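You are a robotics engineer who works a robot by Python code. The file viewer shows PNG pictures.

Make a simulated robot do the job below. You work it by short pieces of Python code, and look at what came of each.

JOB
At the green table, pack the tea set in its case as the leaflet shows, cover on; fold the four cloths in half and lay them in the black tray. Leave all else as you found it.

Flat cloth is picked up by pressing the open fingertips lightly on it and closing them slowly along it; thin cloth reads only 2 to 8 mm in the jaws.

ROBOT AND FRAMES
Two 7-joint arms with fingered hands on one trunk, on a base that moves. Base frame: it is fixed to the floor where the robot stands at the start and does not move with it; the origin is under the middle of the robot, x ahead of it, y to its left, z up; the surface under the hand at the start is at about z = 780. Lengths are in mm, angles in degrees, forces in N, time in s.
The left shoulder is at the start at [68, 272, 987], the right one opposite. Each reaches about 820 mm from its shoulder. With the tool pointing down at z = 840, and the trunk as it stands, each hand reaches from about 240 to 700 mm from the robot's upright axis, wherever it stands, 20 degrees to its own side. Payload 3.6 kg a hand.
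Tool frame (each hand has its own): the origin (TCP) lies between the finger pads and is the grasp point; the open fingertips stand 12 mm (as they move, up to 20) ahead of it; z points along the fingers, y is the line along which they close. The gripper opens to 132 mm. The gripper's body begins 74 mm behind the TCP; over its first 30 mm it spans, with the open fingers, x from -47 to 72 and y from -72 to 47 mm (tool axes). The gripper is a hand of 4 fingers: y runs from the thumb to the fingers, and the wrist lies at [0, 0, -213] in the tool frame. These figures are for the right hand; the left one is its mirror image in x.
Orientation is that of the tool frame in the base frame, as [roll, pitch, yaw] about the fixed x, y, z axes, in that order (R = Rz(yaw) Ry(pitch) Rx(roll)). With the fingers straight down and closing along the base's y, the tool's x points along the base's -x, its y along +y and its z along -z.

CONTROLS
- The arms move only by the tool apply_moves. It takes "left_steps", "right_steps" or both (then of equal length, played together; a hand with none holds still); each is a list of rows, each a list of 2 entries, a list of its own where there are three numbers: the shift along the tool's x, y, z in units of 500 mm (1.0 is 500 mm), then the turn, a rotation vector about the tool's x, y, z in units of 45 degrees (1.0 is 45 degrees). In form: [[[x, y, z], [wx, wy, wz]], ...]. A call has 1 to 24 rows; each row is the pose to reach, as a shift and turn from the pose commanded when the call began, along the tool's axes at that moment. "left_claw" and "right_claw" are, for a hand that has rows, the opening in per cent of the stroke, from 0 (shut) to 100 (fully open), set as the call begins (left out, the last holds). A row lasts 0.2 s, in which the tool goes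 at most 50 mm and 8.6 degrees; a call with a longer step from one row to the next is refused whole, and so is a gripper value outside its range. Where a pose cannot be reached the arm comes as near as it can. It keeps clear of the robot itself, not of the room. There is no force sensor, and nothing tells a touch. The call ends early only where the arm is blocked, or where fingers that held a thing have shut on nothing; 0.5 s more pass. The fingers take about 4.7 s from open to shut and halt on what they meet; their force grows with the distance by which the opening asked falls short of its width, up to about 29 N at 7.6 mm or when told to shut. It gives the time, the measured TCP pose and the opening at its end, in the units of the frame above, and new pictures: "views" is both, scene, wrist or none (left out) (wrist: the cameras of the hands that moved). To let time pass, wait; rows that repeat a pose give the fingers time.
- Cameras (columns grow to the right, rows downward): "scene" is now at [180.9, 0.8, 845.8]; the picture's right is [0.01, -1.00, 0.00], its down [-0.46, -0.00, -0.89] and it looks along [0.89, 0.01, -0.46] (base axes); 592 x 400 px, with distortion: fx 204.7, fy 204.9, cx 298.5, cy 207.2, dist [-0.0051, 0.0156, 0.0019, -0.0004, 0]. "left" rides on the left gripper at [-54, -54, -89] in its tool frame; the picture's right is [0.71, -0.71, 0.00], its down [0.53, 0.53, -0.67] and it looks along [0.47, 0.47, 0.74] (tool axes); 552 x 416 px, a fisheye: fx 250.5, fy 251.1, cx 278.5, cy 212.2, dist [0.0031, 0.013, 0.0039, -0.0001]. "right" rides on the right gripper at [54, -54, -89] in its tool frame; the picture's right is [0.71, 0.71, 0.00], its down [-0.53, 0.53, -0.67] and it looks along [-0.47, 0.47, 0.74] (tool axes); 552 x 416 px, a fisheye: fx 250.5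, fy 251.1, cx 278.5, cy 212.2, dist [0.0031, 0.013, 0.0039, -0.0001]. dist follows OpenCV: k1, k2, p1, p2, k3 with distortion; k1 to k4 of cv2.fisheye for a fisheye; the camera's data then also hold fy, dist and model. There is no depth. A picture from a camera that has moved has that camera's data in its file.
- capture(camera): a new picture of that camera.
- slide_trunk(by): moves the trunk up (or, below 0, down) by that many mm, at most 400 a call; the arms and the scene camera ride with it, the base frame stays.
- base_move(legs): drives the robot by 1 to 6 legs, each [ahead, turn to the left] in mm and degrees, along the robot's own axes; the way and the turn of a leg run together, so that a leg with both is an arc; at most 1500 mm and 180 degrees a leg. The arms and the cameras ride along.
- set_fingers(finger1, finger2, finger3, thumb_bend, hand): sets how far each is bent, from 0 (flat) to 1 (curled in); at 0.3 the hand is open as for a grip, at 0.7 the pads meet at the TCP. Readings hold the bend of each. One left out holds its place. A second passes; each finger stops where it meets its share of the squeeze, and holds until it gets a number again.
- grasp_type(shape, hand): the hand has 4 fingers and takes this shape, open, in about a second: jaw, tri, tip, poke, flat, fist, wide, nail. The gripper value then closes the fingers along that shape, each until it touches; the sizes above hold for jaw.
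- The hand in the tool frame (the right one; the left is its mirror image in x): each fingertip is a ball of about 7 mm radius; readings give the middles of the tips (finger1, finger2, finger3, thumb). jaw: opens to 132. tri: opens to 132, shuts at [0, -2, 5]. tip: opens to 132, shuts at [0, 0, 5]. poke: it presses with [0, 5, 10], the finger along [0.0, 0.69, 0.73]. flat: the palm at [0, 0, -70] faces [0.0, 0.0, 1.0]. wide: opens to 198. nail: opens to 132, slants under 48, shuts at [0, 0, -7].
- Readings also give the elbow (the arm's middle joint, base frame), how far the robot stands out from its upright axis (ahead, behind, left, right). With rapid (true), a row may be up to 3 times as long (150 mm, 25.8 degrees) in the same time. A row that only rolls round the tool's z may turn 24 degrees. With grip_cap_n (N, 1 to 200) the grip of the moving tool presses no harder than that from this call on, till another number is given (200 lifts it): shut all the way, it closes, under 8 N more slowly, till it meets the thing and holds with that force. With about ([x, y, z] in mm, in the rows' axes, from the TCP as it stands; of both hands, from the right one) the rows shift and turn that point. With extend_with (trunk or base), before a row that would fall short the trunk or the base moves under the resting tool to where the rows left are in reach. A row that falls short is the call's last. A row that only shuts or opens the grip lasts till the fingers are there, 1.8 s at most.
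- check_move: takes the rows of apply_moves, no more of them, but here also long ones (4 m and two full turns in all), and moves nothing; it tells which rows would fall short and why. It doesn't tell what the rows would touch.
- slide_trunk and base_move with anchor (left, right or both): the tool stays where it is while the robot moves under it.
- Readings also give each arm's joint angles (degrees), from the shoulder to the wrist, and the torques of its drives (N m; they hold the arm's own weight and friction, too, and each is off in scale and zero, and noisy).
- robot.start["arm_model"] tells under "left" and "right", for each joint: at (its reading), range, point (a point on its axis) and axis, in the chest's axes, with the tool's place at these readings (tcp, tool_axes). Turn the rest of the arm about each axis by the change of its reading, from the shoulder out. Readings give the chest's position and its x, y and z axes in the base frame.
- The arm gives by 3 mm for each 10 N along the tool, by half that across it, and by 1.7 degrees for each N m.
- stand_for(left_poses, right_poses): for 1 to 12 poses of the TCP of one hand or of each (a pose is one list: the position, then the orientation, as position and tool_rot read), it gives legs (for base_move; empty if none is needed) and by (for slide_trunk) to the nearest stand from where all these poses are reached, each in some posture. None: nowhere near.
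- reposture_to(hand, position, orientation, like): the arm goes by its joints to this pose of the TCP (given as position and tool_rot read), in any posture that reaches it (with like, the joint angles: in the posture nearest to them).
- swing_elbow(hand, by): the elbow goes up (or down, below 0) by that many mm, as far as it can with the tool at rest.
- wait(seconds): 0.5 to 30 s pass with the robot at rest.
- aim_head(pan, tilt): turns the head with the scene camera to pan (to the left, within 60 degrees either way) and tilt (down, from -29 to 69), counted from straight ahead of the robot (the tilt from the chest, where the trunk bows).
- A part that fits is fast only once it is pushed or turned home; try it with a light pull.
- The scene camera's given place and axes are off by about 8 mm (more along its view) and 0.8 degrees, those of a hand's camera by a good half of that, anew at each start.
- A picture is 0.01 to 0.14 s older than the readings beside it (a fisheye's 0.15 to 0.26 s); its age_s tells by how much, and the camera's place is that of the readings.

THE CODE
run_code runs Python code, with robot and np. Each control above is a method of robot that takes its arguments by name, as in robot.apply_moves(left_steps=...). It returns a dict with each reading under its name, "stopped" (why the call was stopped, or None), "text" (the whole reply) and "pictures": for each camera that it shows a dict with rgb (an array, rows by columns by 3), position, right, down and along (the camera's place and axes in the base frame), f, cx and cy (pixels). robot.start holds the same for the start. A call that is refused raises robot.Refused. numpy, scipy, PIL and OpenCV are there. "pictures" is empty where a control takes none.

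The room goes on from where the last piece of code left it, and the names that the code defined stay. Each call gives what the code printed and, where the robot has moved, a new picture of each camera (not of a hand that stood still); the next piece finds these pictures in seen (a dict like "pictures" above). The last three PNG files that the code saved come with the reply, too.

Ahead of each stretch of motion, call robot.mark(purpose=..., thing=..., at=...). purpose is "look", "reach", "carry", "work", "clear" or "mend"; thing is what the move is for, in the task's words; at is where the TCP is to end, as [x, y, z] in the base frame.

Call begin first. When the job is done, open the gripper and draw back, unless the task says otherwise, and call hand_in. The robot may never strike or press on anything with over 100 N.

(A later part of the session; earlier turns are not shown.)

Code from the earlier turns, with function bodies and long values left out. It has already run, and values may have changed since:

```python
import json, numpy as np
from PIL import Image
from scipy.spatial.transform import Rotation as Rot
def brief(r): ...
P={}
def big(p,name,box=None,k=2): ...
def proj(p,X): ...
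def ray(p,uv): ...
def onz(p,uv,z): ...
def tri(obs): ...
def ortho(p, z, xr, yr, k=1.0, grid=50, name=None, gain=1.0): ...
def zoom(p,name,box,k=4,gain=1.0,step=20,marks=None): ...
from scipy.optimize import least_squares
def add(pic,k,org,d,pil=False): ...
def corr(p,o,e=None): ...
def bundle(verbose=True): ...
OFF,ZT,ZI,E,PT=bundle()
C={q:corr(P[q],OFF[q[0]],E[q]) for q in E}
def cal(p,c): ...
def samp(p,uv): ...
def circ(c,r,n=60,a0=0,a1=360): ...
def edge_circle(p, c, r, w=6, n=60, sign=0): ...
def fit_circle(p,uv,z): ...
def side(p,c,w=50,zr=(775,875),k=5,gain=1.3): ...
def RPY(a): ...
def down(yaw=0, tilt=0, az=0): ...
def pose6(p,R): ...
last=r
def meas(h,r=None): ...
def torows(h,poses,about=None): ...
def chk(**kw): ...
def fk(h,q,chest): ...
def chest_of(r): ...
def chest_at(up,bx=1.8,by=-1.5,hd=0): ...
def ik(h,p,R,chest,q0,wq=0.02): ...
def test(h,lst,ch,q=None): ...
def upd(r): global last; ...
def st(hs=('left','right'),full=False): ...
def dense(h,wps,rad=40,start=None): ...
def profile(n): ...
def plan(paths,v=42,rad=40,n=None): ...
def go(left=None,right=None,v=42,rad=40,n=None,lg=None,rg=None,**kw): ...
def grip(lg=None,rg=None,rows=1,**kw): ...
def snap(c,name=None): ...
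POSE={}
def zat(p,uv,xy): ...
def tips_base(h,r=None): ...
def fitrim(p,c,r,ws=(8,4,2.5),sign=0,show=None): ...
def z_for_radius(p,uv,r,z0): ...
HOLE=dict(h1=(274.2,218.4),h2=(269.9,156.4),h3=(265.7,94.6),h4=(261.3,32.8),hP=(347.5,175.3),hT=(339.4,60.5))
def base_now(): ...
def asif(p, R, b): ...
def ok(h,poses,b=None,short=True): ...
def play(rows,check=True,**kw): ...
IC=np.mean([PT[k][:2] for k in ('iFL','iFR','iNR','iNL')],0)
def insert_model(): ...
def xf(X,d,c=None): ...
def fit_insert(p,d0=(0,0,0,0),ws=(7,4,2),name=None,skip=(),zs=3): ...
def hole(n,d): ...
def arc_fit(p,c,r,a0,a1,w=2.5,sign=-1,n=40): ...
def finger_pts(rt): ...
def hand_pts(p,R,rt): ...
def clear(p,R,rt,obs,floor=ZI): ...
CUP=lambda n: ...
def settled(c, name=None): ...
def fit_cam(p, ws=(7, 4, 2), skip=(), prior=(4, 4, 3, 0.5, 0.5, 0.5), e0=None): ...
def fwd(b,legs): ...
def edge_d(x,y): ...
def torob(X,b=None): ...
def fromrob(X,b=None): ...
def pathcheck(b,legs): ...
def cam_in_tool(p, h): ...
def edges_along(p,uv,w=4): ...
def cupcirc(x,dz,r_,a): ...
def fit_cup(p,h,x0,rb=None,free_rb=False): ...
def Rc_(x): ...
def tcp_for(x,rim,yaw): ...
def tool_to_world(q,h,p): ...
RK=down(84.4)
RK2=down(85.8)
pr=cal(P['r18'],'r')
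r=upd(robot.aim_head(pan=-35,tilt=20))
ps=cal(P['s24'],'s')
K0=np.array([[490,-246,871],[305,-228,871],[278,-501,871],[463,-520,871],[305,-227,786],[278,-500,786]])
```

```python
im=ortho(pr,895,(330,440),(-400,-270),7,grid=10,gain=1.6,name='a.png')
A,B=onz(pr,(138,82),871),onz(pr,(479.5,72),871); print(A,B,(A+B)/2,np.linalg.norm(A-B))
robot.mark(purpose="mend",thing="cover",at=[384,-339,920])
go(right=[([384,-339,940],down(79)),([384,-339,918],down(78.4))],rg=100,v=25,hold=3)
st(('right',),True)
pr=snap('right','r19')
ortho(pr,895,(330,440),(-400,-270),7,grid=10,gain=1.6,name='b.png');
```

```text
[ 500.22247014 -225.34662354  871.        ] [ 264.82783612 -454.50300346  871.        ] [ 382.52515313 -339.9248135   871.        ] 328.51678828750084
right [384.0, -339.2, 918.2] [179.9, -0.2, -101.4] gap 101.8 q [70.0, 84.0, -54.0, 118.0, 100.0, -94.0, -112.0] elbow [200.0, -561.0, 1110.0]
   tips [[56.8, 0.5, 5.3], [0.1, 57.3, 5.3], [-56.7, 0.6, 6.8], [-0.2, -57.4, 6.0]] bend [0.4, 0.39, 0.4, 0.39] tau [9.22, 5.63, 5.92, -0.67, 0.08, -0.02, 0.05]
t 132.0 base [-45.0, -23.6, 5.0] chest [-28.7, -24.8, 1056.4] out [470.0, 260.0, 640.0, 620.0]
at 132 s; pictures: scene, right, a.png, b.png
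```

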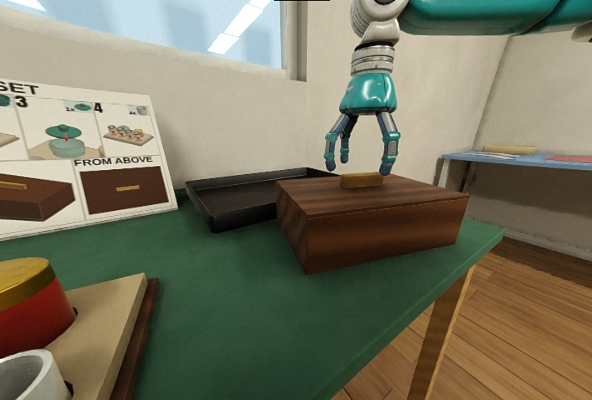

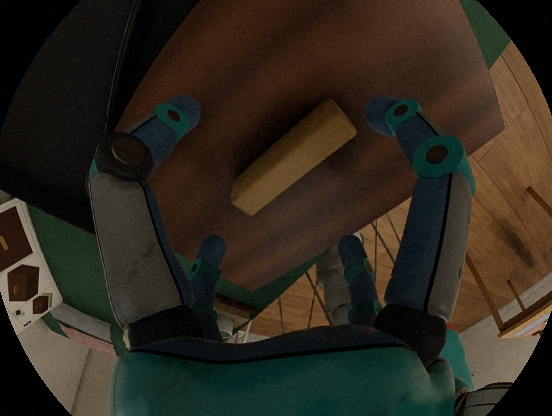

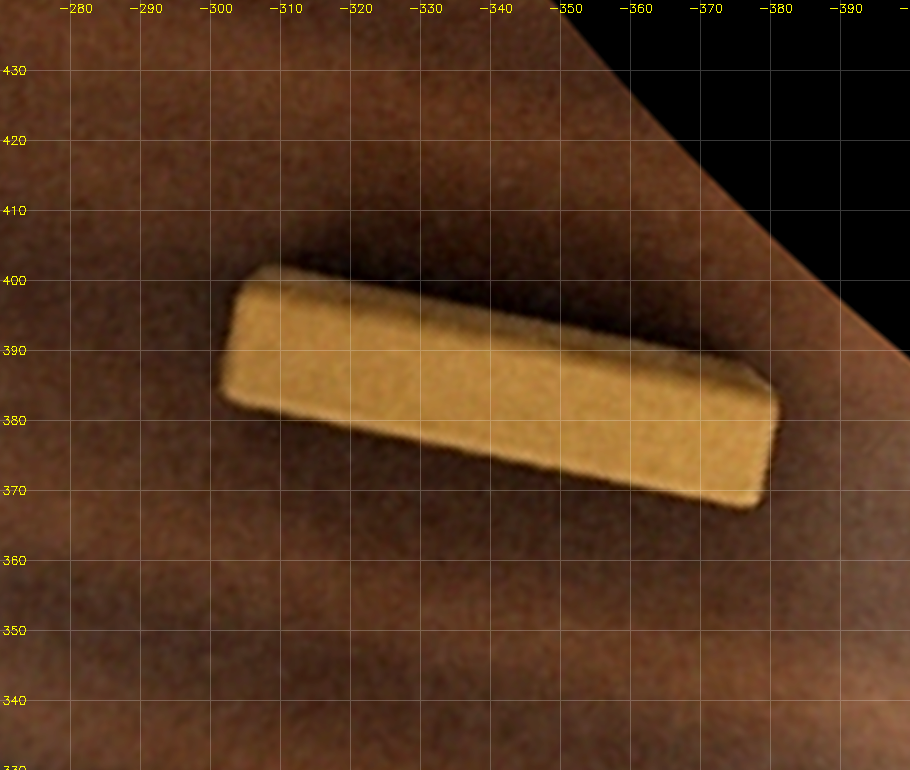

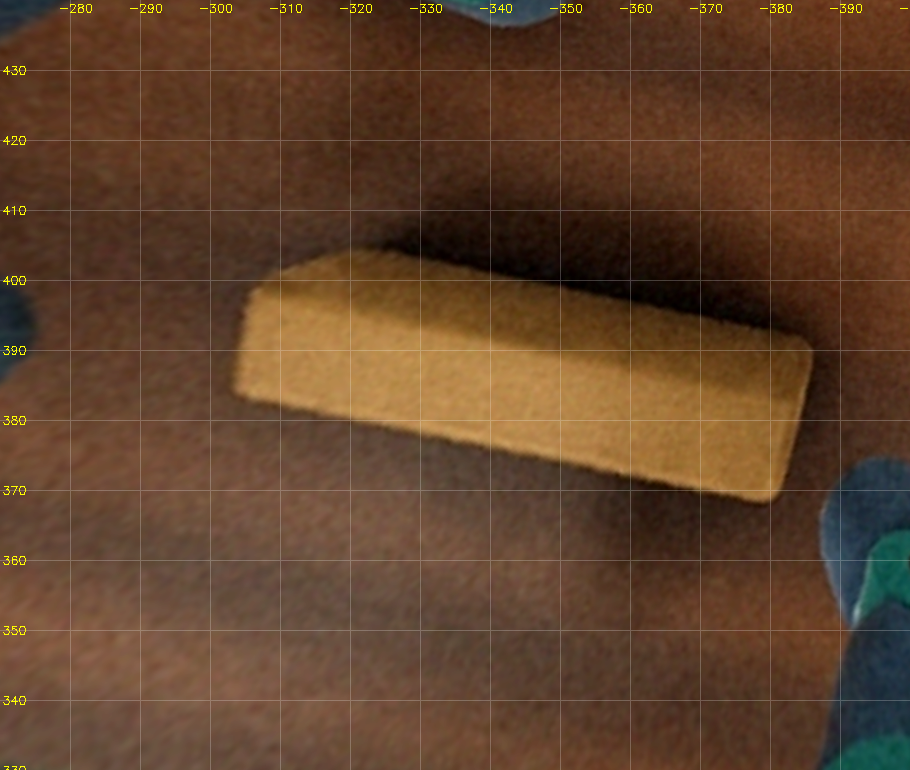

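```python
RK=down(78.5)
robot.mark(purpose="mend",thing="cover",at=[383,-342.5,885])
go(right=[([383,-342.5,908],RK),([383,-342.5,885],RK)],v=16,rad=6,rg=94)
st(('right',),True)
grip(rg=0,grip_cap_n=200); st(('right',),True)
upd(robot.wait(seconds=0.6)); st(('right',),True)
g0=snap('right','r20'); s0_=snap('scene','s25')
p0,R0=meas('right')
go(right=[(p0+[0,0,9],R0)],n=4,hold=2); st(('right',),True)
g1=snap('right','r21'); s1_=snap('scene','s26')
Image.fromarray(np.hstack([zoom(g,None,(180,100,420,290),3.2,1.7) for g in (g0,g1)])).save('a.png')
Image.fromarray(np.hstack([zoom(g,None,(265,120,485,290),3.5,1.5) for g in (s0_,s1_)])).save('b.png')
```

```text
right [383.1, -342.6, 886.1] [-180.0, 0.0, -101.4] gap 91.0 q [66.0, 84.0, -55.0, 119.0, 96.0, -90.0, -113.0] elbow [197.0, -565.0, 1099.0]
   tips [[52.9, 0.1, 5.9], [0.2, 54.1, 5.5], [-50.9, 0.7, 5.0], [0.6, -52.9, 4.9]] bend [0.42, 0.42, 0.43, 0.43] tau [7.08, 5.96, 4.96, -0.47, 0.05, 0.25, 0.02]
t 133.1 base [-45.0, -23.6, 5.0] chest [-29.0, -24.8, 1056.5] out [470.0, 260.0, 640.0, 630.0]
right [383.0, -342.8, 885.5] [-179.9, 0.2, -101.5] gap 49.4 q [66.0, 84.0, -55.0, 120.0, 96.0, -89.0, -113.0] elbow [196.0, -565.0, 1099.0]
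   tips [[45.3, 0.3, 4.6], [0.1, 9.1, 3.1], [-41.7, -0.2, 3.8], [-0.3, -18.5, -1.7]] bend [0.47, 0.7, 0.49, 0.58] tau [7.66, 5.73, 5.21, -0.74, -0.09, 0.09, -0.01]
t 138.1 base [-45.0, -23.6, 5.0] chest [-29.2, -24.6, 1056.6] out [470.0, 260.0, 640.0, 630.0]
right [383.4, -342.8, 885.4] [-179.9, 0.2, -101.5] gap 49.5 q [66.0, 84.0, -55.0, 120.0, 96.0, -89.0, -113.0] elbow [196.0, -565.0, 1098.0]
   tips [[45.3, 0.3, 4.6], [0.1, 9.1, 3.1], [-41.7, -0.2, 3.8], [-0.3, -18.5, -1.7]] bend [0.47, 0.7, 0.49, 0.58] tau [7.77, 5.94, 5.15, -0.41, -0.01, -0.01, 0.05]
t 138.7 base [-45.0, -23.6, 5.0] chest [-29.0, -24.6, 1056.6] out [470.0, 260.0, 640.0, 630.0]
right [383.7, -343.0, 893.3] [-180.0, 0.1, -101.5] gap 50.0 q [67.0, 85.0, -54.0, 119.0, 97.0, -91.0, -113.0] elbow [197.0, -565.0, 1101.0]
   tips [[45.3, 0.3, 4.6], [0.1, 9.1, 3.1], [-41.7, -0.2, 3.8], [0.5, -18.5, -2.1]] bend [0.47, 0.7, 0.49, 0.58] tau [10.12, 7.16, 7.01, -0.64, 0.04, 0.01, 0.05]
t 140.4 base [-45.0, -23.6, 5.0] chest [-28.3, -24.8, 1056.4] out [470.0, 260.0, 640.0, 630.0]
at 140 s; pictures: scene, right, a.png, b.png
```

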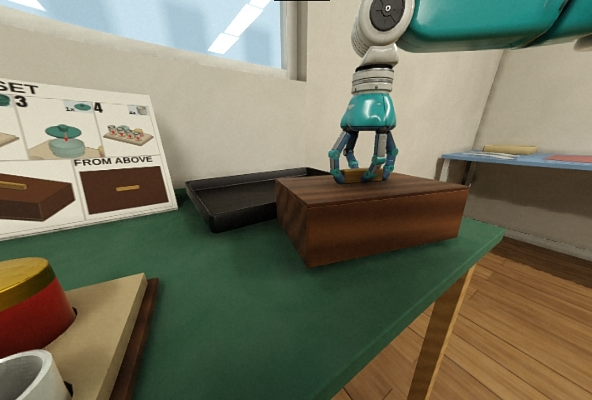

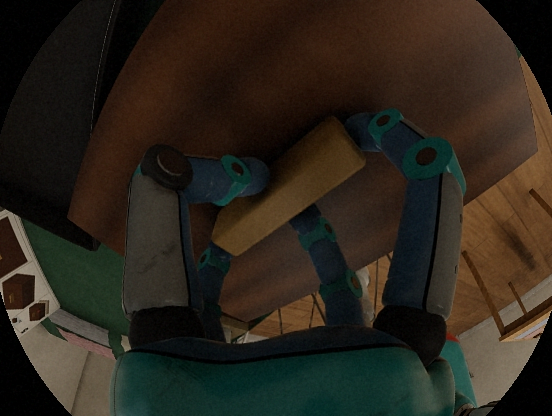

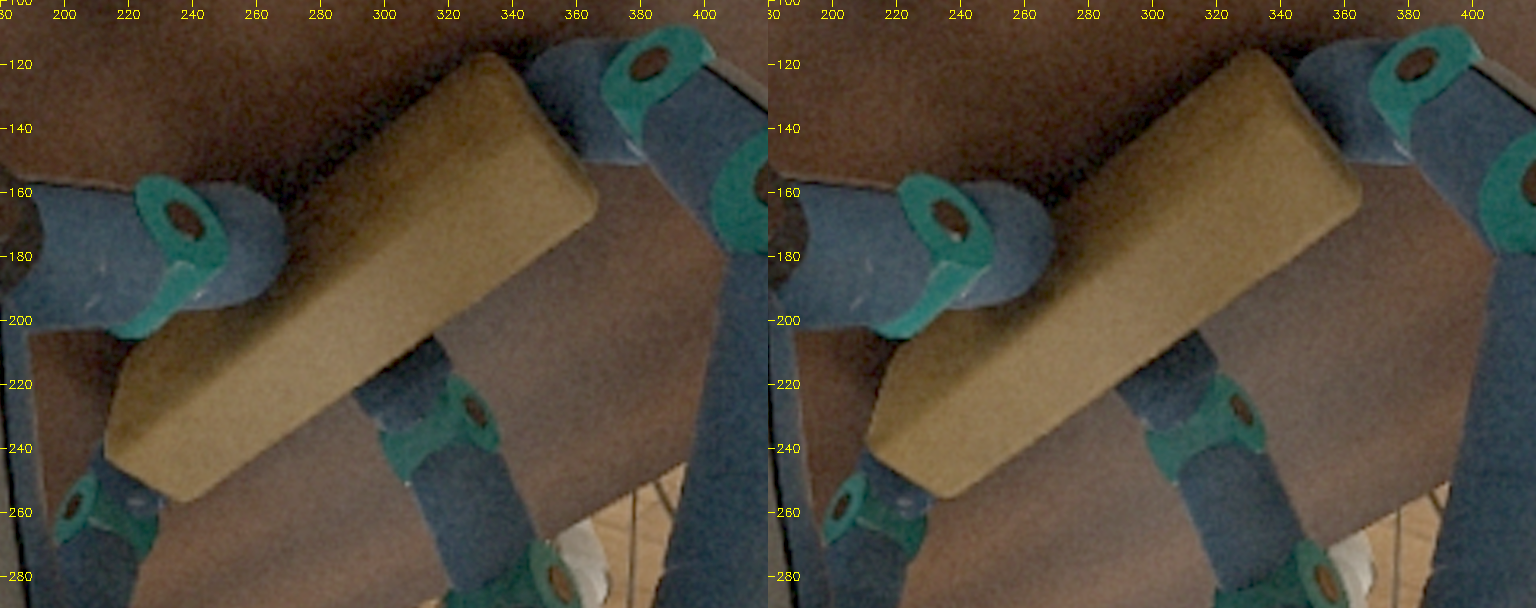

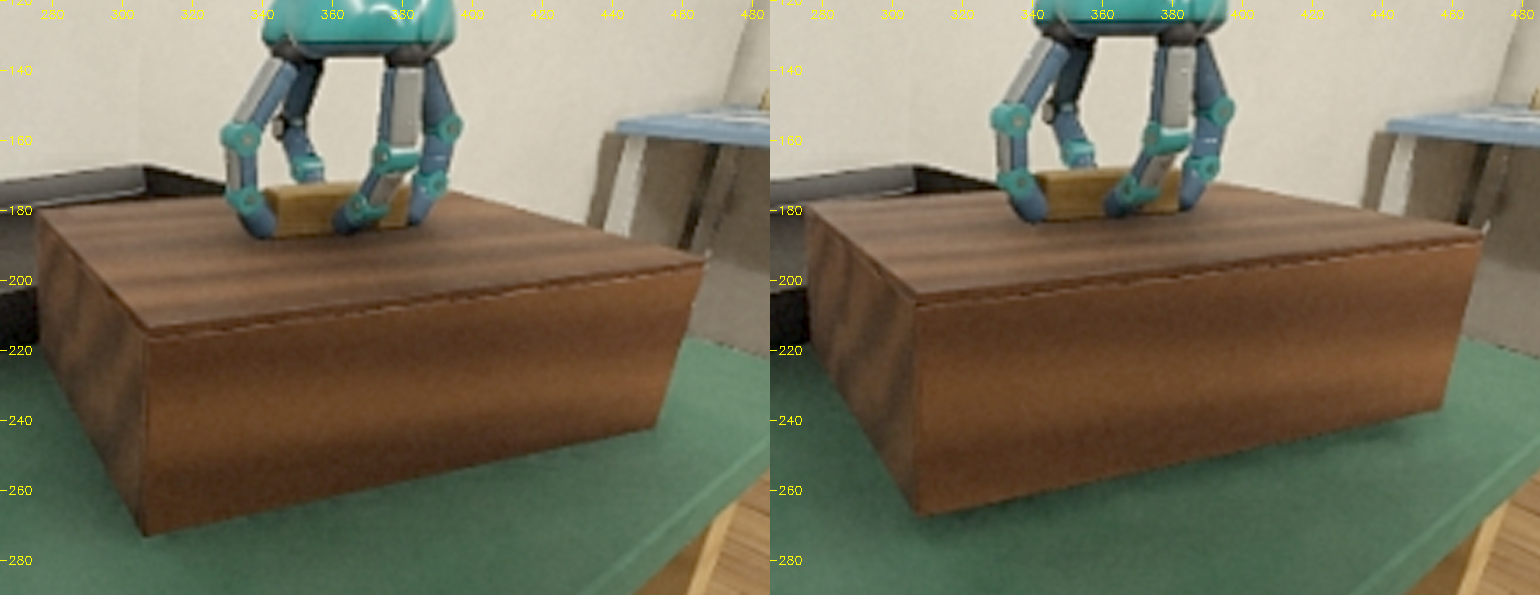

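```python
robot.mark(purpose="mend",thing="cover",at=[383,-342.5,890])
go(right=[([383.2,-342.7,885.8],RK)],n=3)
grip(rg=92)
go(right=[([384,-342.5,890],RK)],n=2,hold=1); st(('right',),True)
pr=snap('right','r22'); ps=snap('scene','s27')
ortho(pr,894.5,(330,440),(-400,-270),7,grid=10,gain=1.6,name='a.png')
Image.fromarray(side(ps,meas('right')[0],w=90,zr=(850,950),k=6)).save('b.png')
```

```text
right [383.9, -342.8, 890.0] [-180.0, 0.0, -101.5] gap 91.7 q [66.0, 84.0, -54.0, 119.0, 97.0, -90.0, -113.0] elbow [197.0, -565.0, 1099.0]
   tips [[53.1, -0.2, 4.4], [0.0, 52.6, 5.4], [-54.0, 0.2, 4.7], [0.0, -52.1, 4.8]] bend [0.42, 0.42, 0.41, 0.42] tau [8.96, 6.06, 5.82, -0.4, 0.02, 0.03, 0.06]
t 144.2 base [-45.0, -23.6, 5.0] chest [-28.6, -24.7, 1056.4] out [470.0, 260.0, 640.0, 630.0]
at 144 s; pictures: scene, right, a.png, b.png
```

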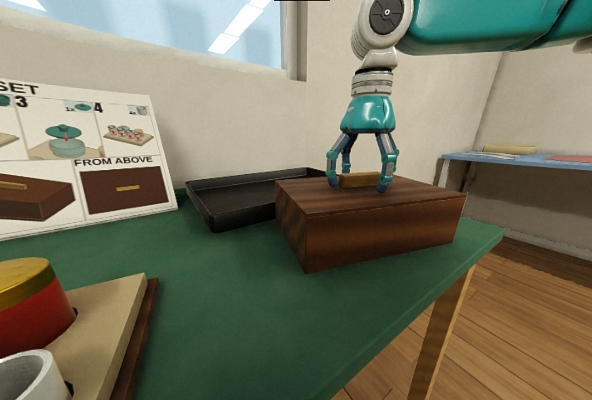

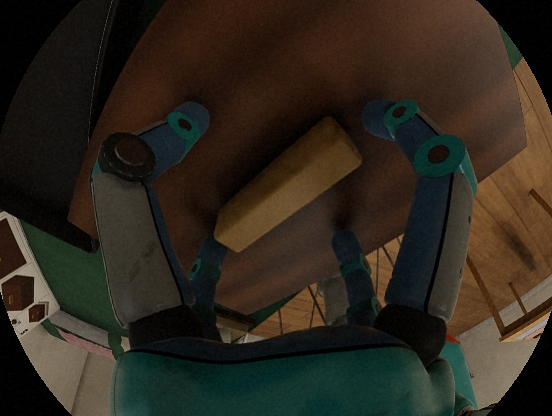

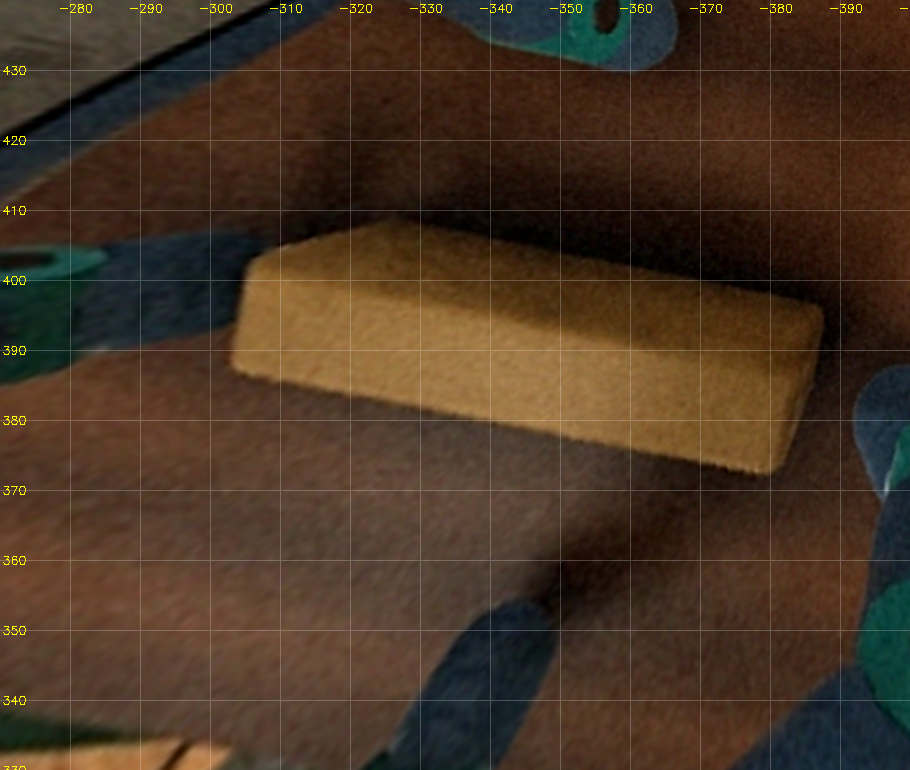

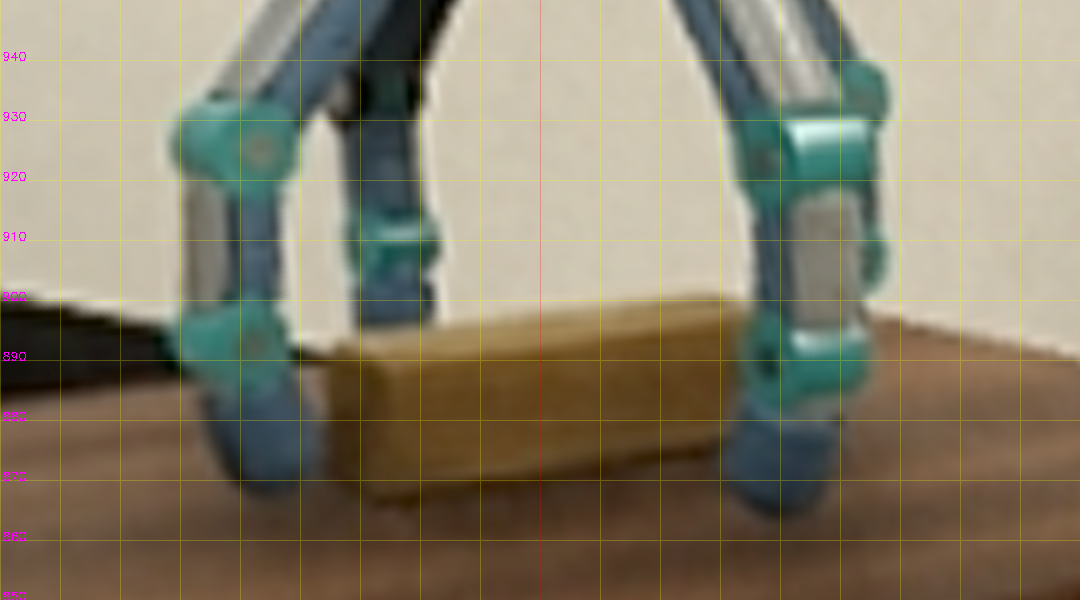

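```python
RK=down(79)
robot.mark(purpose="mend",thing="cover",at=[386.7,-342.7,902])
go(right=[([386.7,-342.7,890],RK)],n=1)
grip(rg=0,grip_cap_n=200); st(('right',),True)
upd(robot.wait(seconds=0.5)); st(('right',),True)
g0=snap('right','r23'); s0_=snap('scene','s28')
p0,R0=meas('right')
go(right=[(p0+[0,0,12],R0)],n=4,hold=3); st(('right',),True)
g1=snap('right','r24'); s1_=snap('scene','s29')
Image.fromarray(np.hstack([zoom(g,None,(180,100,420,290),3.2,1.7) for g in (g0,g1)])).save('a.png')
Image.fromarray(np.hstack([zoom(g,None,(265,120,485,290),3.5,1.5) for g in (s0_,s1_)])).save('b.png')
```

```text
right [386.7, -342.3, 889.5] [-179.9, -0.1, -101.2] gap 35.3 q [67.0, 84.0, -55.0, 119.0, 96.0, -91.0, -113.0] elbow [199.0, -563.0, 1098.0]
   tips [[43.9, -0.4, 5.7], [-0.6, 13.3, 5.1], [-43.3, 0.5, 4.5], [0.5, -11.5, 4.3]] bend [0.47, 0.67, 0.48, 0.65] tau [10.66, 6.74, 7.32, -0.23, 0.14, -0.04, 0.1]
t 149.3 base [-45.0, -23.6, 5.0] chest [-28.4, -24.8, 1056.4] out [470.0, 260.0, 640.0, 620.0]
right [386.8, -341.9, 889.7] [-179.9, -0.1, -101.2] gap 35.3 q [67.0, 84.0, -55.0, 119.0, 96.0, -91.0, -113.0] elbow [200.0, -563.0, 1098.0]
   tips [[43.9, -0.4, 5.7], [-0.6, 13.3, 5.1], [-43.3, 0.5, 4.5], [0.5, -11.5, 4.3]] bend [0.47, 0.67, 0.48, 0.65] tau [10.23, 6.67, 7.09, -0.52, 0.05, 0.0, 0.04]
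t 149.8 base [-45.0, -23.6, 5.0] chest [-28.3, -24.8, 1056.4] out [470.0, 260.0, 640.0, 620.0]
right [386.9, -342.1, 903.1] [-179.9, 0.0, -101.2] gap 35.0 q [68.0, 84.0, -54.0, 118.0, 98.0, -92.0, -113.0] elbow [199.0, -563.0, 1103.0]
   tips [[43.9, -0.4, 5.7], [-0.6, 13.3, 5.1], [-41.8, 0.3, 5.4], [0.5, -11.5, 4.3]] bend [0.47, 0.67, 0.49, 0.65] tau [10.12, 6.61, 7.08, -0.66, 0.04, 0.01, 0.05]
t 151.7 base [-45.0, -23.6, 5.0] chest [-28.3, -24.8, 1056.4] out [470.0, 260.0, 640.0, 620.0]
at 152 s; pictures: scene, right, a.png, b.png
```

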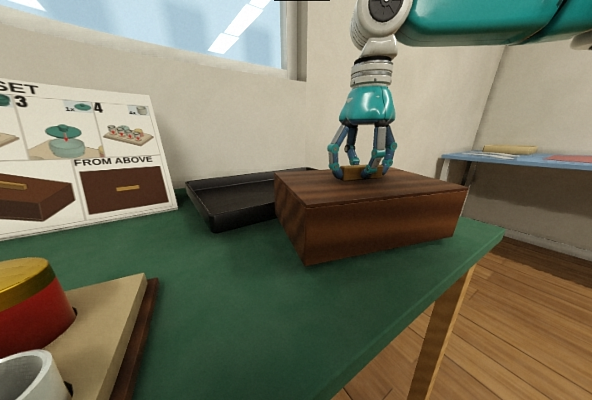

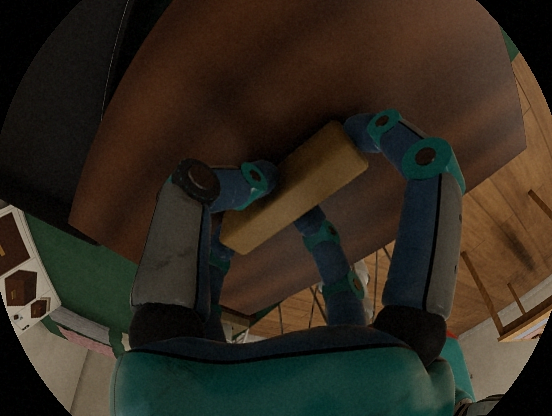

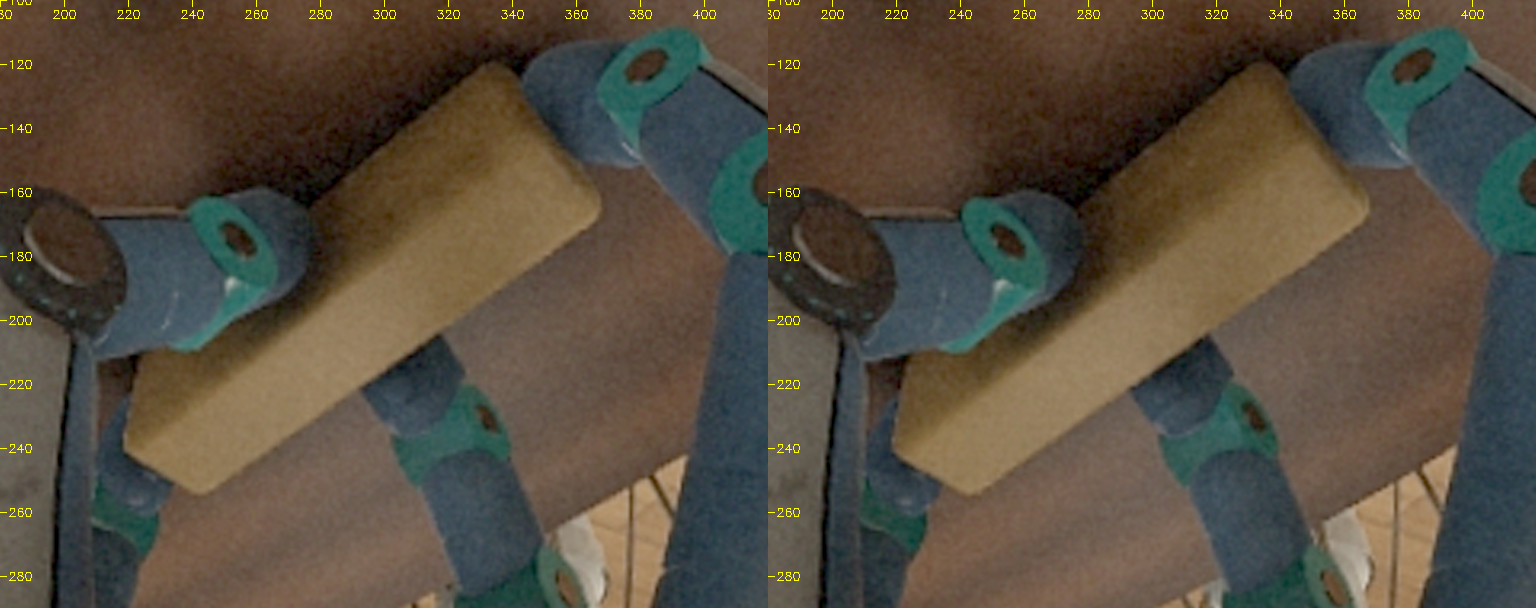

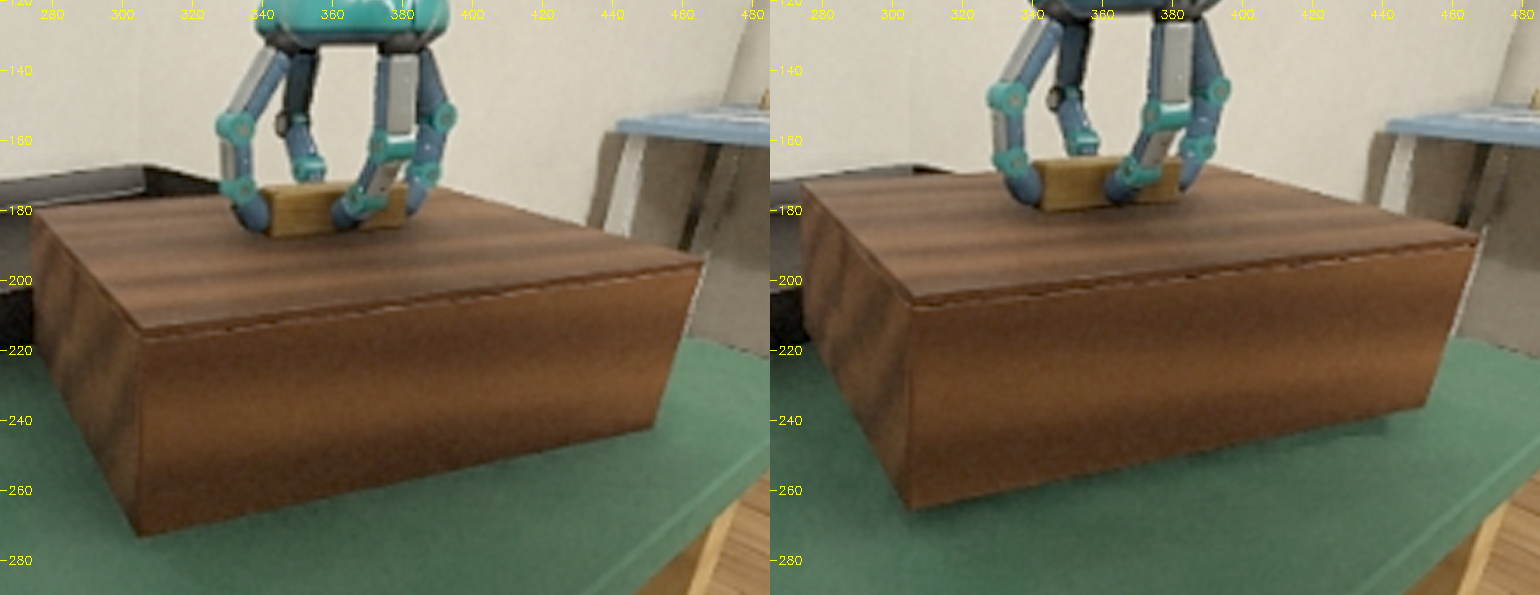

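```python
_prof=profile
def sine(n):
    w=np.sin(np.pi*(np.arange(n)+0.5)/n)**0.8; return np.cumsum(w)/w.sum()
def soft(**kw):
    global profile
    profile=sine
    try: return go(**kw)
    finally: profile=_prof
RK2=down(86)
robot.mark(purpose="carry",thing="cover",at=[325,-185,990])
soft(right=[([380,-330,935],down(80)),([325,-185,990],RK2)],v=16,rad=30,hold=1); st(('right',),True)
g2=snap('right','r25'); s2_=snap('scene','s30')
Image.fromarray(np.hstack([zoom(g,None,(180,100,420,290),3.2,1.7) for g in (g1,g2)])).save('a.png')
```

```text
right [324.7, -185.2, 988.8] [179.7, -0.2, -94.1] gap 34.9 q [90.0, 62.0, -54.0, 124.0, 110.0, -102.0, -86.0] elbow [294.0, -464.0, 1134.0]
   tips [[43.9, -0.4, 5.7], [-0.6, 13.3, 5.1], [-41.8, 0.3, 5.4], [0.5, -11.5, 4.3]] bend [0.48, 0.67, 0.49, 0.65] tau [11.8, 4.29, 6.48, -1.49, 0.06, -0.02, 0.05]
t 156.9 base [-45.0, -23.6, 5.0] chest [-28.3, -24.7, 1056.4] out [470.0, 260.0, 640.0, 530.0]
at 157 s; pictures: scene, right, a.png
```

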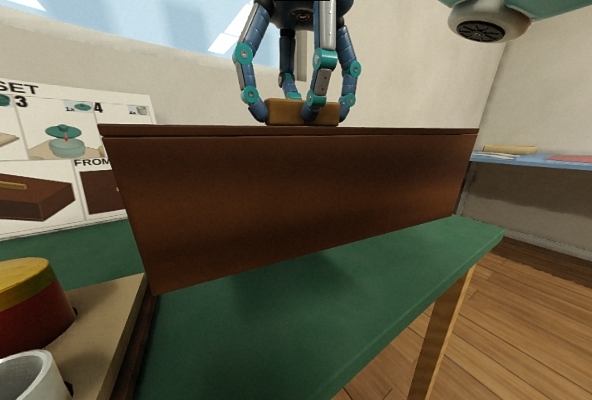

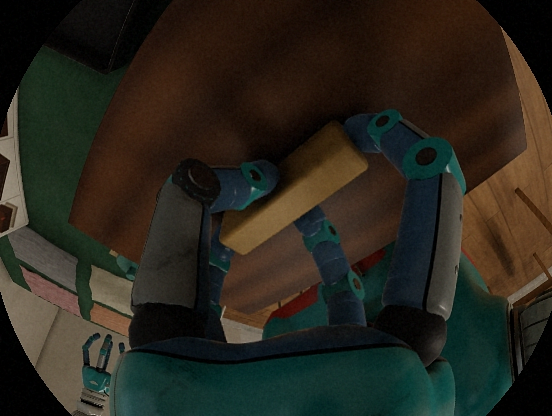

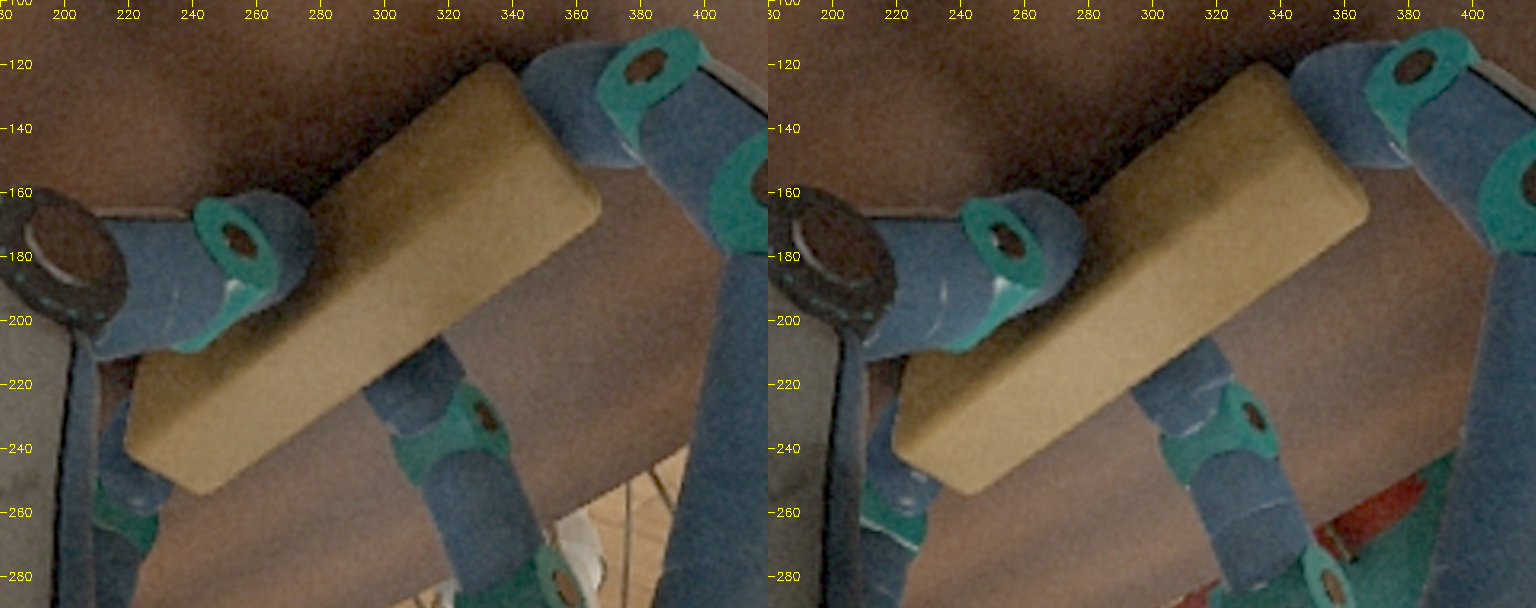

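```python
robot.mark(purpose="carry",thing="cover",at=[312.5,123,930])
soft(right=[([312.5,123,993],RK2),([312.5,123,930],RK2)],v=20,rad=10,hold=1); st(('right',),True)
r=upd(robot.aim_head(pan=26,tilt=36)); P['s31']=r['pictures']['scene']; ps=cal(P['s31'],'s'); pr=snap('right','r26')
zoom(ps,'a.png',(60,40,592,400),2.8,1.7);
```

```text
right [311.7, 122.9, 928.9] [-179.9, 0.0, -94.2] gap 34.4 q [106.0, 7.0, -69.0, 78.0, 97.0, -94.0, -79.0] elbow [317.0, -166.0, 1122.0]
   tips [[43.7, 0.6, 4.1], [0.8, 12.4, 5.4], [-41.8, 0.3, 5.4], [0.5, -11.5, 4.3]] bend [0.48, 0.67, 0.49, 0.65] tau [13.83, 6.72, 7.3, -0.69, 0.05, -0.02, 0.04]
t 163.7 base [-45.0, -23.6, 5.0] chest [-28.3, -24.5, 1056.5] out [480.0, 260.0, 640.0, 350.0]
at 165 s; pictures: scene, right, a.png
```

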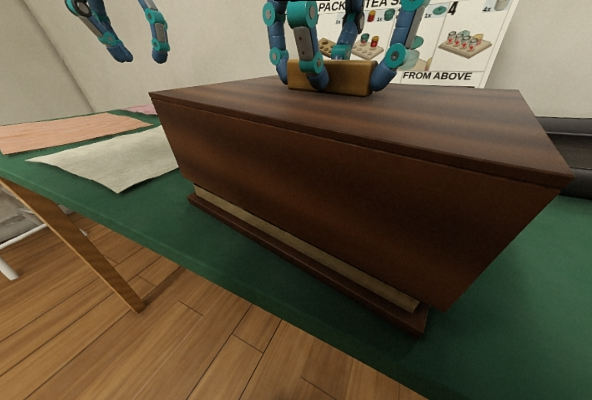

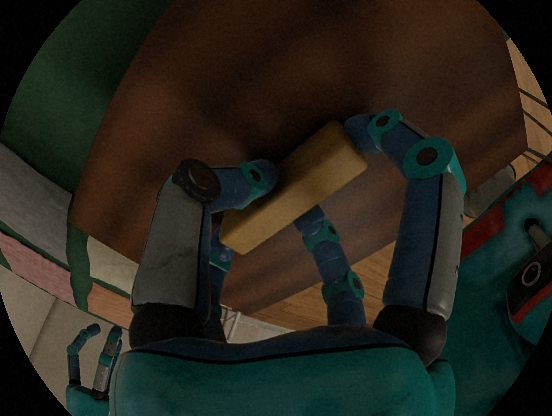

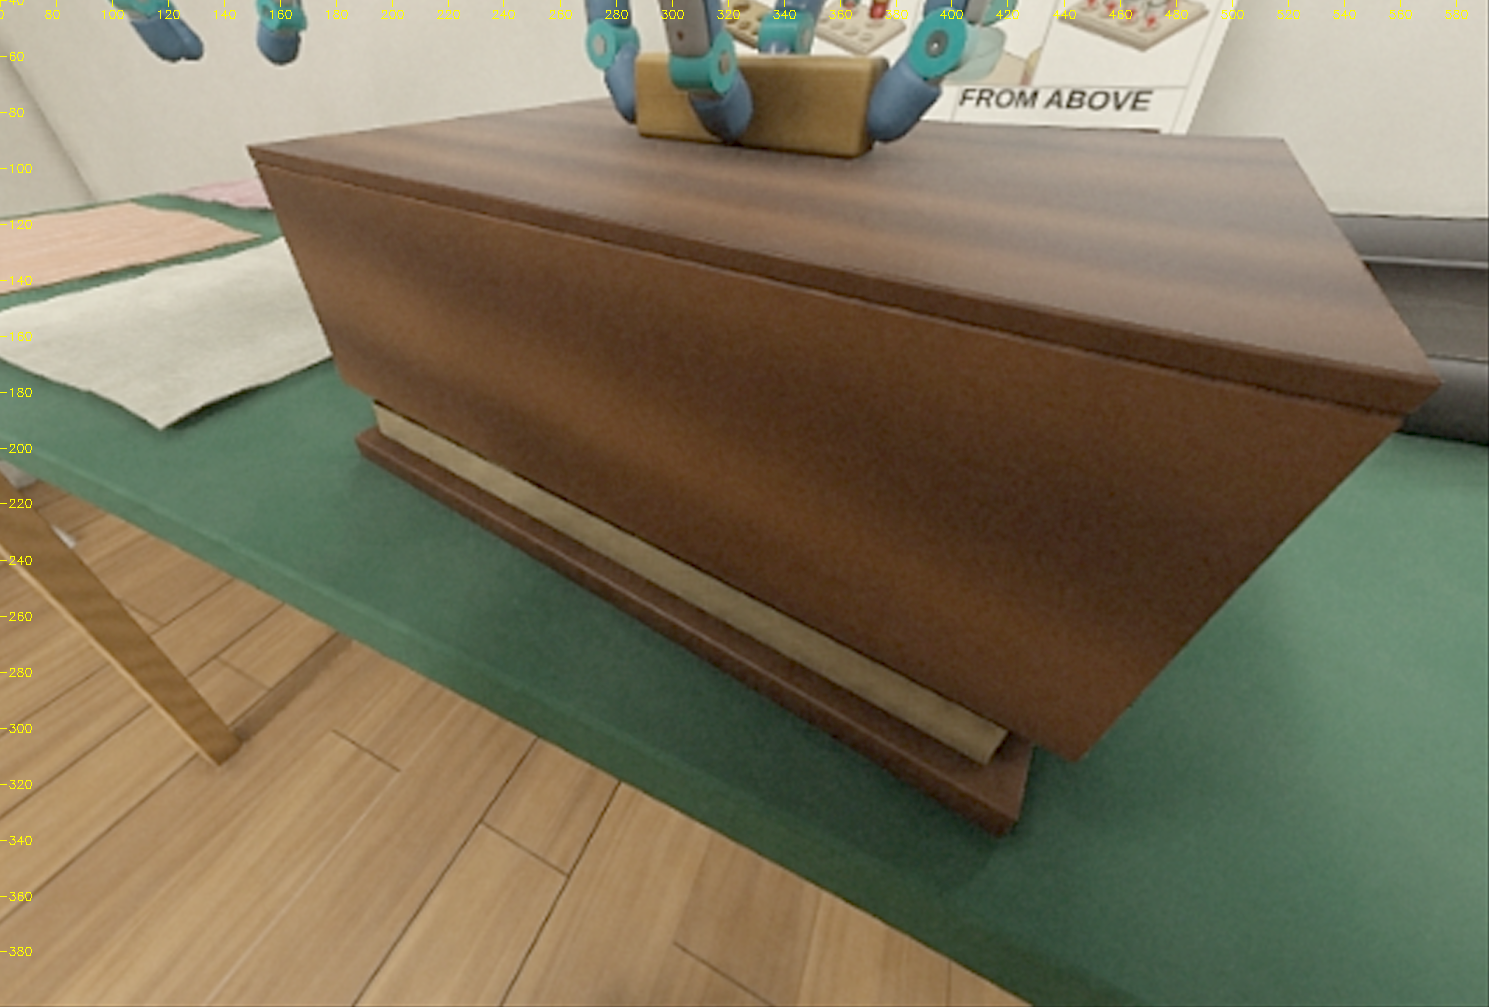

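```python
def boxpt(n,pose,dim):
    L,W,H=dim; v=np.array([(-1 if n[1]=='N' else 1)*W/2,(1 if n[2]=='L' else -1)*L/2,H if n[0]=='T' else 0])
    return pose[:3]+Rot.from_euler('xyz',pose[3:],degrees=True).apply(v)
o3={k:(np.array(v)+.5)/2.5-.5 for k,v in dict(TFL=(713,440),TNL=(832,572),BNL=(822,648),TFR=(940,371),TNR=(1092,461),BNR=(1052,536)).items()}
o24={k:np.array(v)/4+(150,80) for k,v in dict(TFL=(499,401),TNL=(623,539),BNL=(624,779),TNR=(1278,463),BNR=(1220,655),TFR=(950,370)).items()}
o31={k:np.array(v)/2.8+(60,40) for k,v in dict(TNL=(247,146),TNR=(1443,381),TFR=(1283,139),BNL=(343,381),BNR=(1078,763)).items()}
i31=[(np.r_[PT['iNL'][:2],795.3],np.array((382,434))/2.8+(60,40)),(np.r_[PT['iNR'][:2],795.3],np.array((989,764))/2.8+(60,40))]
p24=cal(P['s24'],'s')
def f(x):
    dim=x[:3]; q=corr(ps,np.zeros(6),x[15:21]); res=[]
    for n,uv in o3.items(): res+=list(proj(C['s3'],boxpt(n,np.r_[x[3:5],786.3,0,0,x[5]],dim))-uv)
    for n,uv in o24.items(): res+=list(proj(p24,boxpt(n,np.r_[x[6:8],786.3,0,0,x[8]],dim))-uv)
    for n,uv in o31.items(): res+=list(proj(q,boxpt(n,x[9:15],dim))-uv)
    for X,uv in i31: res+=list(proj(q,X)-uv)
    return np.r_[res,(x[15:21]-[.8,.2,1,-.18,.2,0])/[1,1,1,.2,.2,.2]*.5]
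so=least_squares(f,np.r_[275,185,85,384,-373,-5.5,383,-340,-11,310,122,825,0,0,-4,np.zeros(6)]); x=so.x
print('dim',x[:3].round(1),'pose',x[9:15].round(2),'cam',x[15:].round(2)); print(so.fun.round(1))
print('insert centre',IC, np.mean([HOLE[k] for k in ('h1','h2','h3','h4')],0),'yaw',np.degrees(np.arctan2(*(PT['iNL']-PT['iNR'])[[1,0]]))-90,np.degrees(np.arctan2(HOLE['h1'][1]-HOLE['h4'][1],HOLE['h1'][0]-HOLE['h4'][0]))-90)
q=corr(ps,np.zeros(6),x[15:21])
for uv in ((355,438),(1019,822)): print('plate',onz(q,np.array(uv)/2.8+(60,40),795.3).round(1))
for n in ('BNL','BNR','BFL','BFR'): print(n,boxpt(n,x[9:15],x[:3]).round(1))
print({k:PT[k].round(1) for k in PT if k[0]=='i'})
```

```text
dim [269.9 183.1  86.8] pose [ 3.0982e+02  1.1774e+02  8.2483e+02  2.0000e-01 -8.4000e-01 -4.5400e+00] cam [ 0.52  0.74  0.59  0.01  0.25 -0.16]
[ 0.3 -0.9  0.2  1.  -0.9 -0.  -0.4  0.2  0.7 -0.2  0.  -1.   0.5  0.2
  0.7  0.2 -0.8  0.2  0.1 -0.3 -0.8  0.3  0.3  0.5 -0.   0.   0.1 -0.
  0.   0.   0.1  0.1 -0.2 -0.1  0.2 -0.3 -0.2  0.2 -0.1  0.3 -0.2  0.5
  0.1 -0.4]
insert centre [310.27784135 122.17759185] [267.775 125.55 ] yaw -4.1183060427623275 -3.9759095278546397
plate [226.8 263.1 795.3]
plate [207.   -8.2 795.3]
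BNL [229.2 259.5 823.9]
BNR [207.9  -9.5 823. ]
BFL [411.8 245.  826.6]
BFR [390.4 -24.  825.7]
{'iFL': array([402.7, 245.7, 810.6]), 'iFR': array([385.2, -12.3, 810.5]), 'iNR': array([ 2.173e+02, -6.000e-01,  8.106e+02]), 'iNL': array([235.8, 255.9, 810.5])}
at 165 s; pictures: none, as the robot has not moved
```

```python
p0,R0=meas('right'); R1=Rot.from_euler('z',0.45,degrees=True)*R0
robot.mark(purpose="carry",thing="cover",at=[311.7,126.8,899])
go(right=[(p0+[0,3.9,-5],R1),(p0+[0,3.9,-29.8],R1)],v=5.5,rad=3,hold=1); st(('right',),True)
ps=snap('scene','s32'); zoom(ps,'a.png',(60,40,592,400),2.8,1.7);
```

```text
right [312.4, 127.3, 900.7] [-180.0, 0.0, -93.7] gap 34.4 q [103.0, 6.0, -71.0, 77.0, 95.0, -92.0, -79.0] elbow [317.0, -162.0, 1106.0]
   tips [[43.7, 0.6, 4.1], [0.8, 12.4, 5.4], [-41.8, 0.3, 5.4], [0.5, -11.5, 4.3]] bend [0.48, 0.67, 0.49, 0.65] tau [11.8, 5.63, 5.75, 0.07, 0.06, -0.04, 0.05]
t 167.7 base [-45.0, -23.6, 5.0] chest [-28.5, -24.6, 1056.6] out [470.0, 260.0, 640.0, 350.0]
at 168 s; pictures: scene, right, a.png
```

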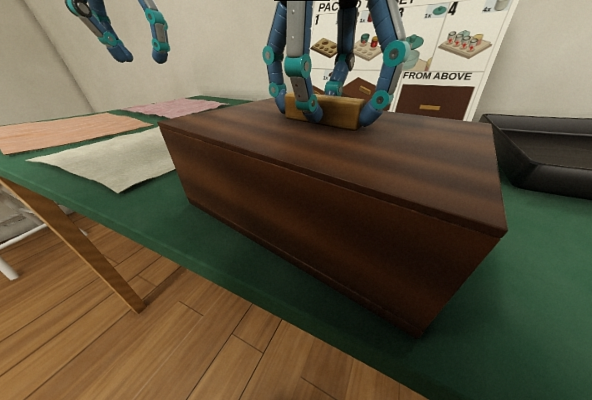

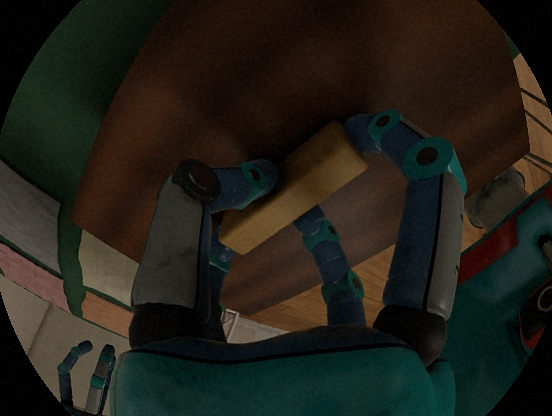

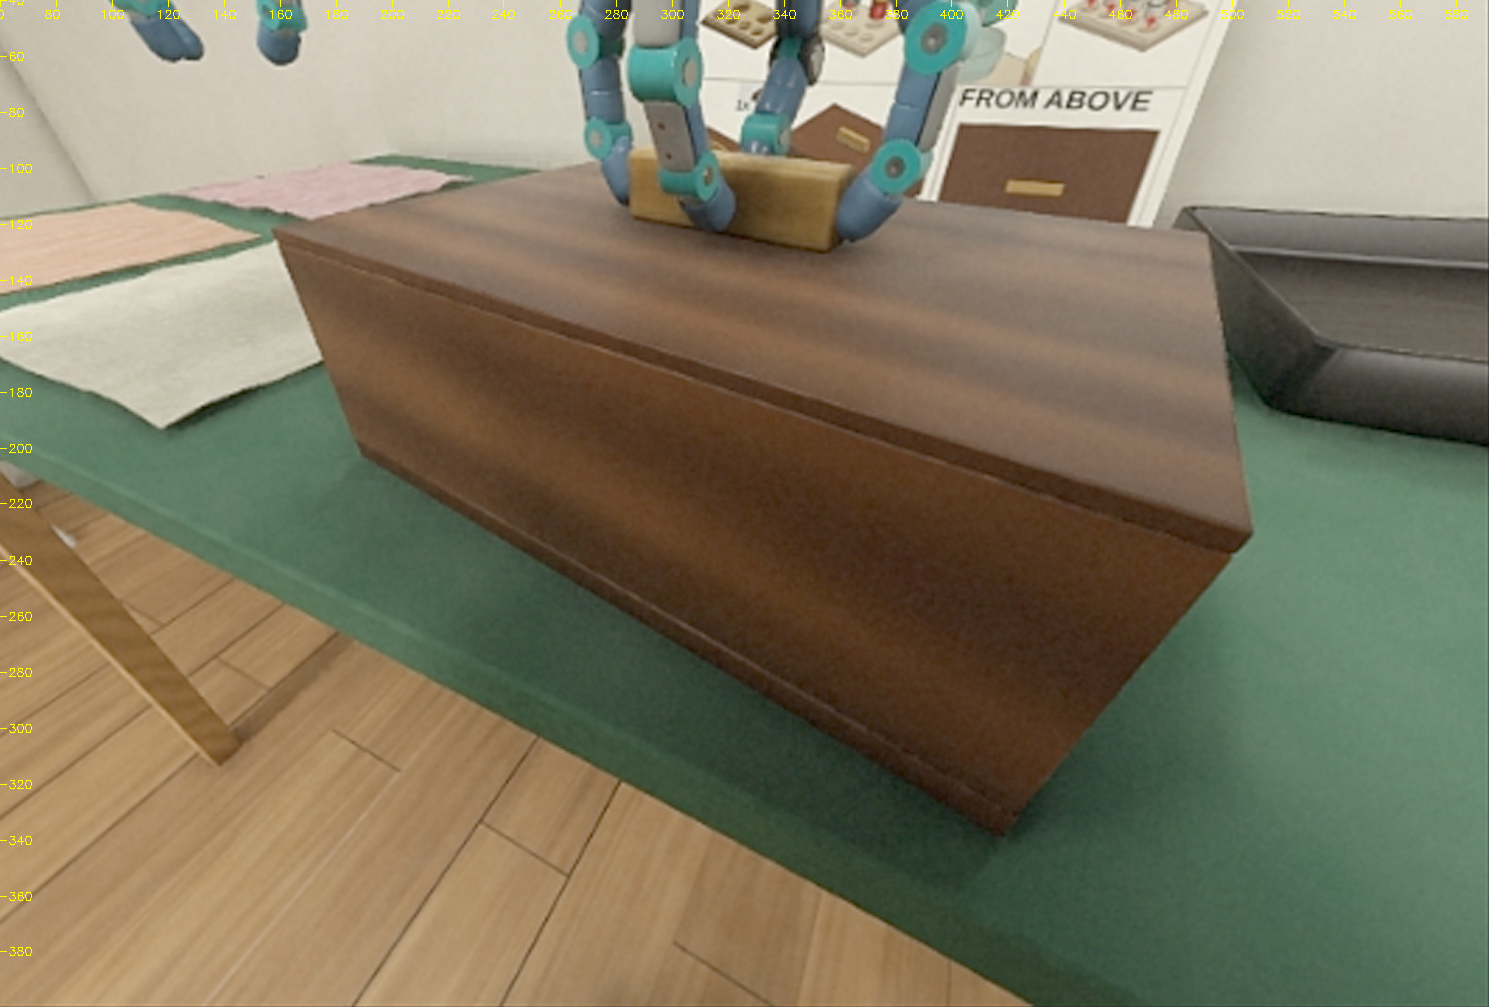

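```python
robot.mark(purpose="clear",thing="cover",at=[365,-110,960])
grip(rg=96)
p0,R0=meas('right')
go(right=[(p0+[0,0,45],R0),([365,-110,960],down(95))],left=[([310,140+150,955],down(-85))],rad=25,hold=0)
st()
ps=snap('scene','s33'); zoom(ps,'a.png',(60,40,592,400),2.8,1.7,marks=proj(ps,[boxpt(n,np.array([310.3,122.2,795.3,0,0,-4.1]),x[:3]) for n in ('TNL','TNR','TFL','TFR','BNL','BNR')]));
```

```text
left [310.4, 289.9, 954.8] [-179.9, 0.0, 95.2] gap 49.2 q [77.0, 76.0, -50.0, 123.0, -76.0, 100.0, -114.0] elbow [147.0, 522.0, 1113.0]
right [366.3, -110.2, 960.0] [-179.8, -0.3, -84.7] gap 99.8 q [93.0, 48.0, -62.0, 110.0, 101.0, -99.0, -97.0] elbow [329.0, -393.0, 1125.0]
t 172.3 base [-45.0, -23.6, 5.0] chest [-28.6, -24.5, 1058.2] out [480.0, 260.0, 600.0, 460.0]
at 172 s; pictures: scene, right, left, a.png
```

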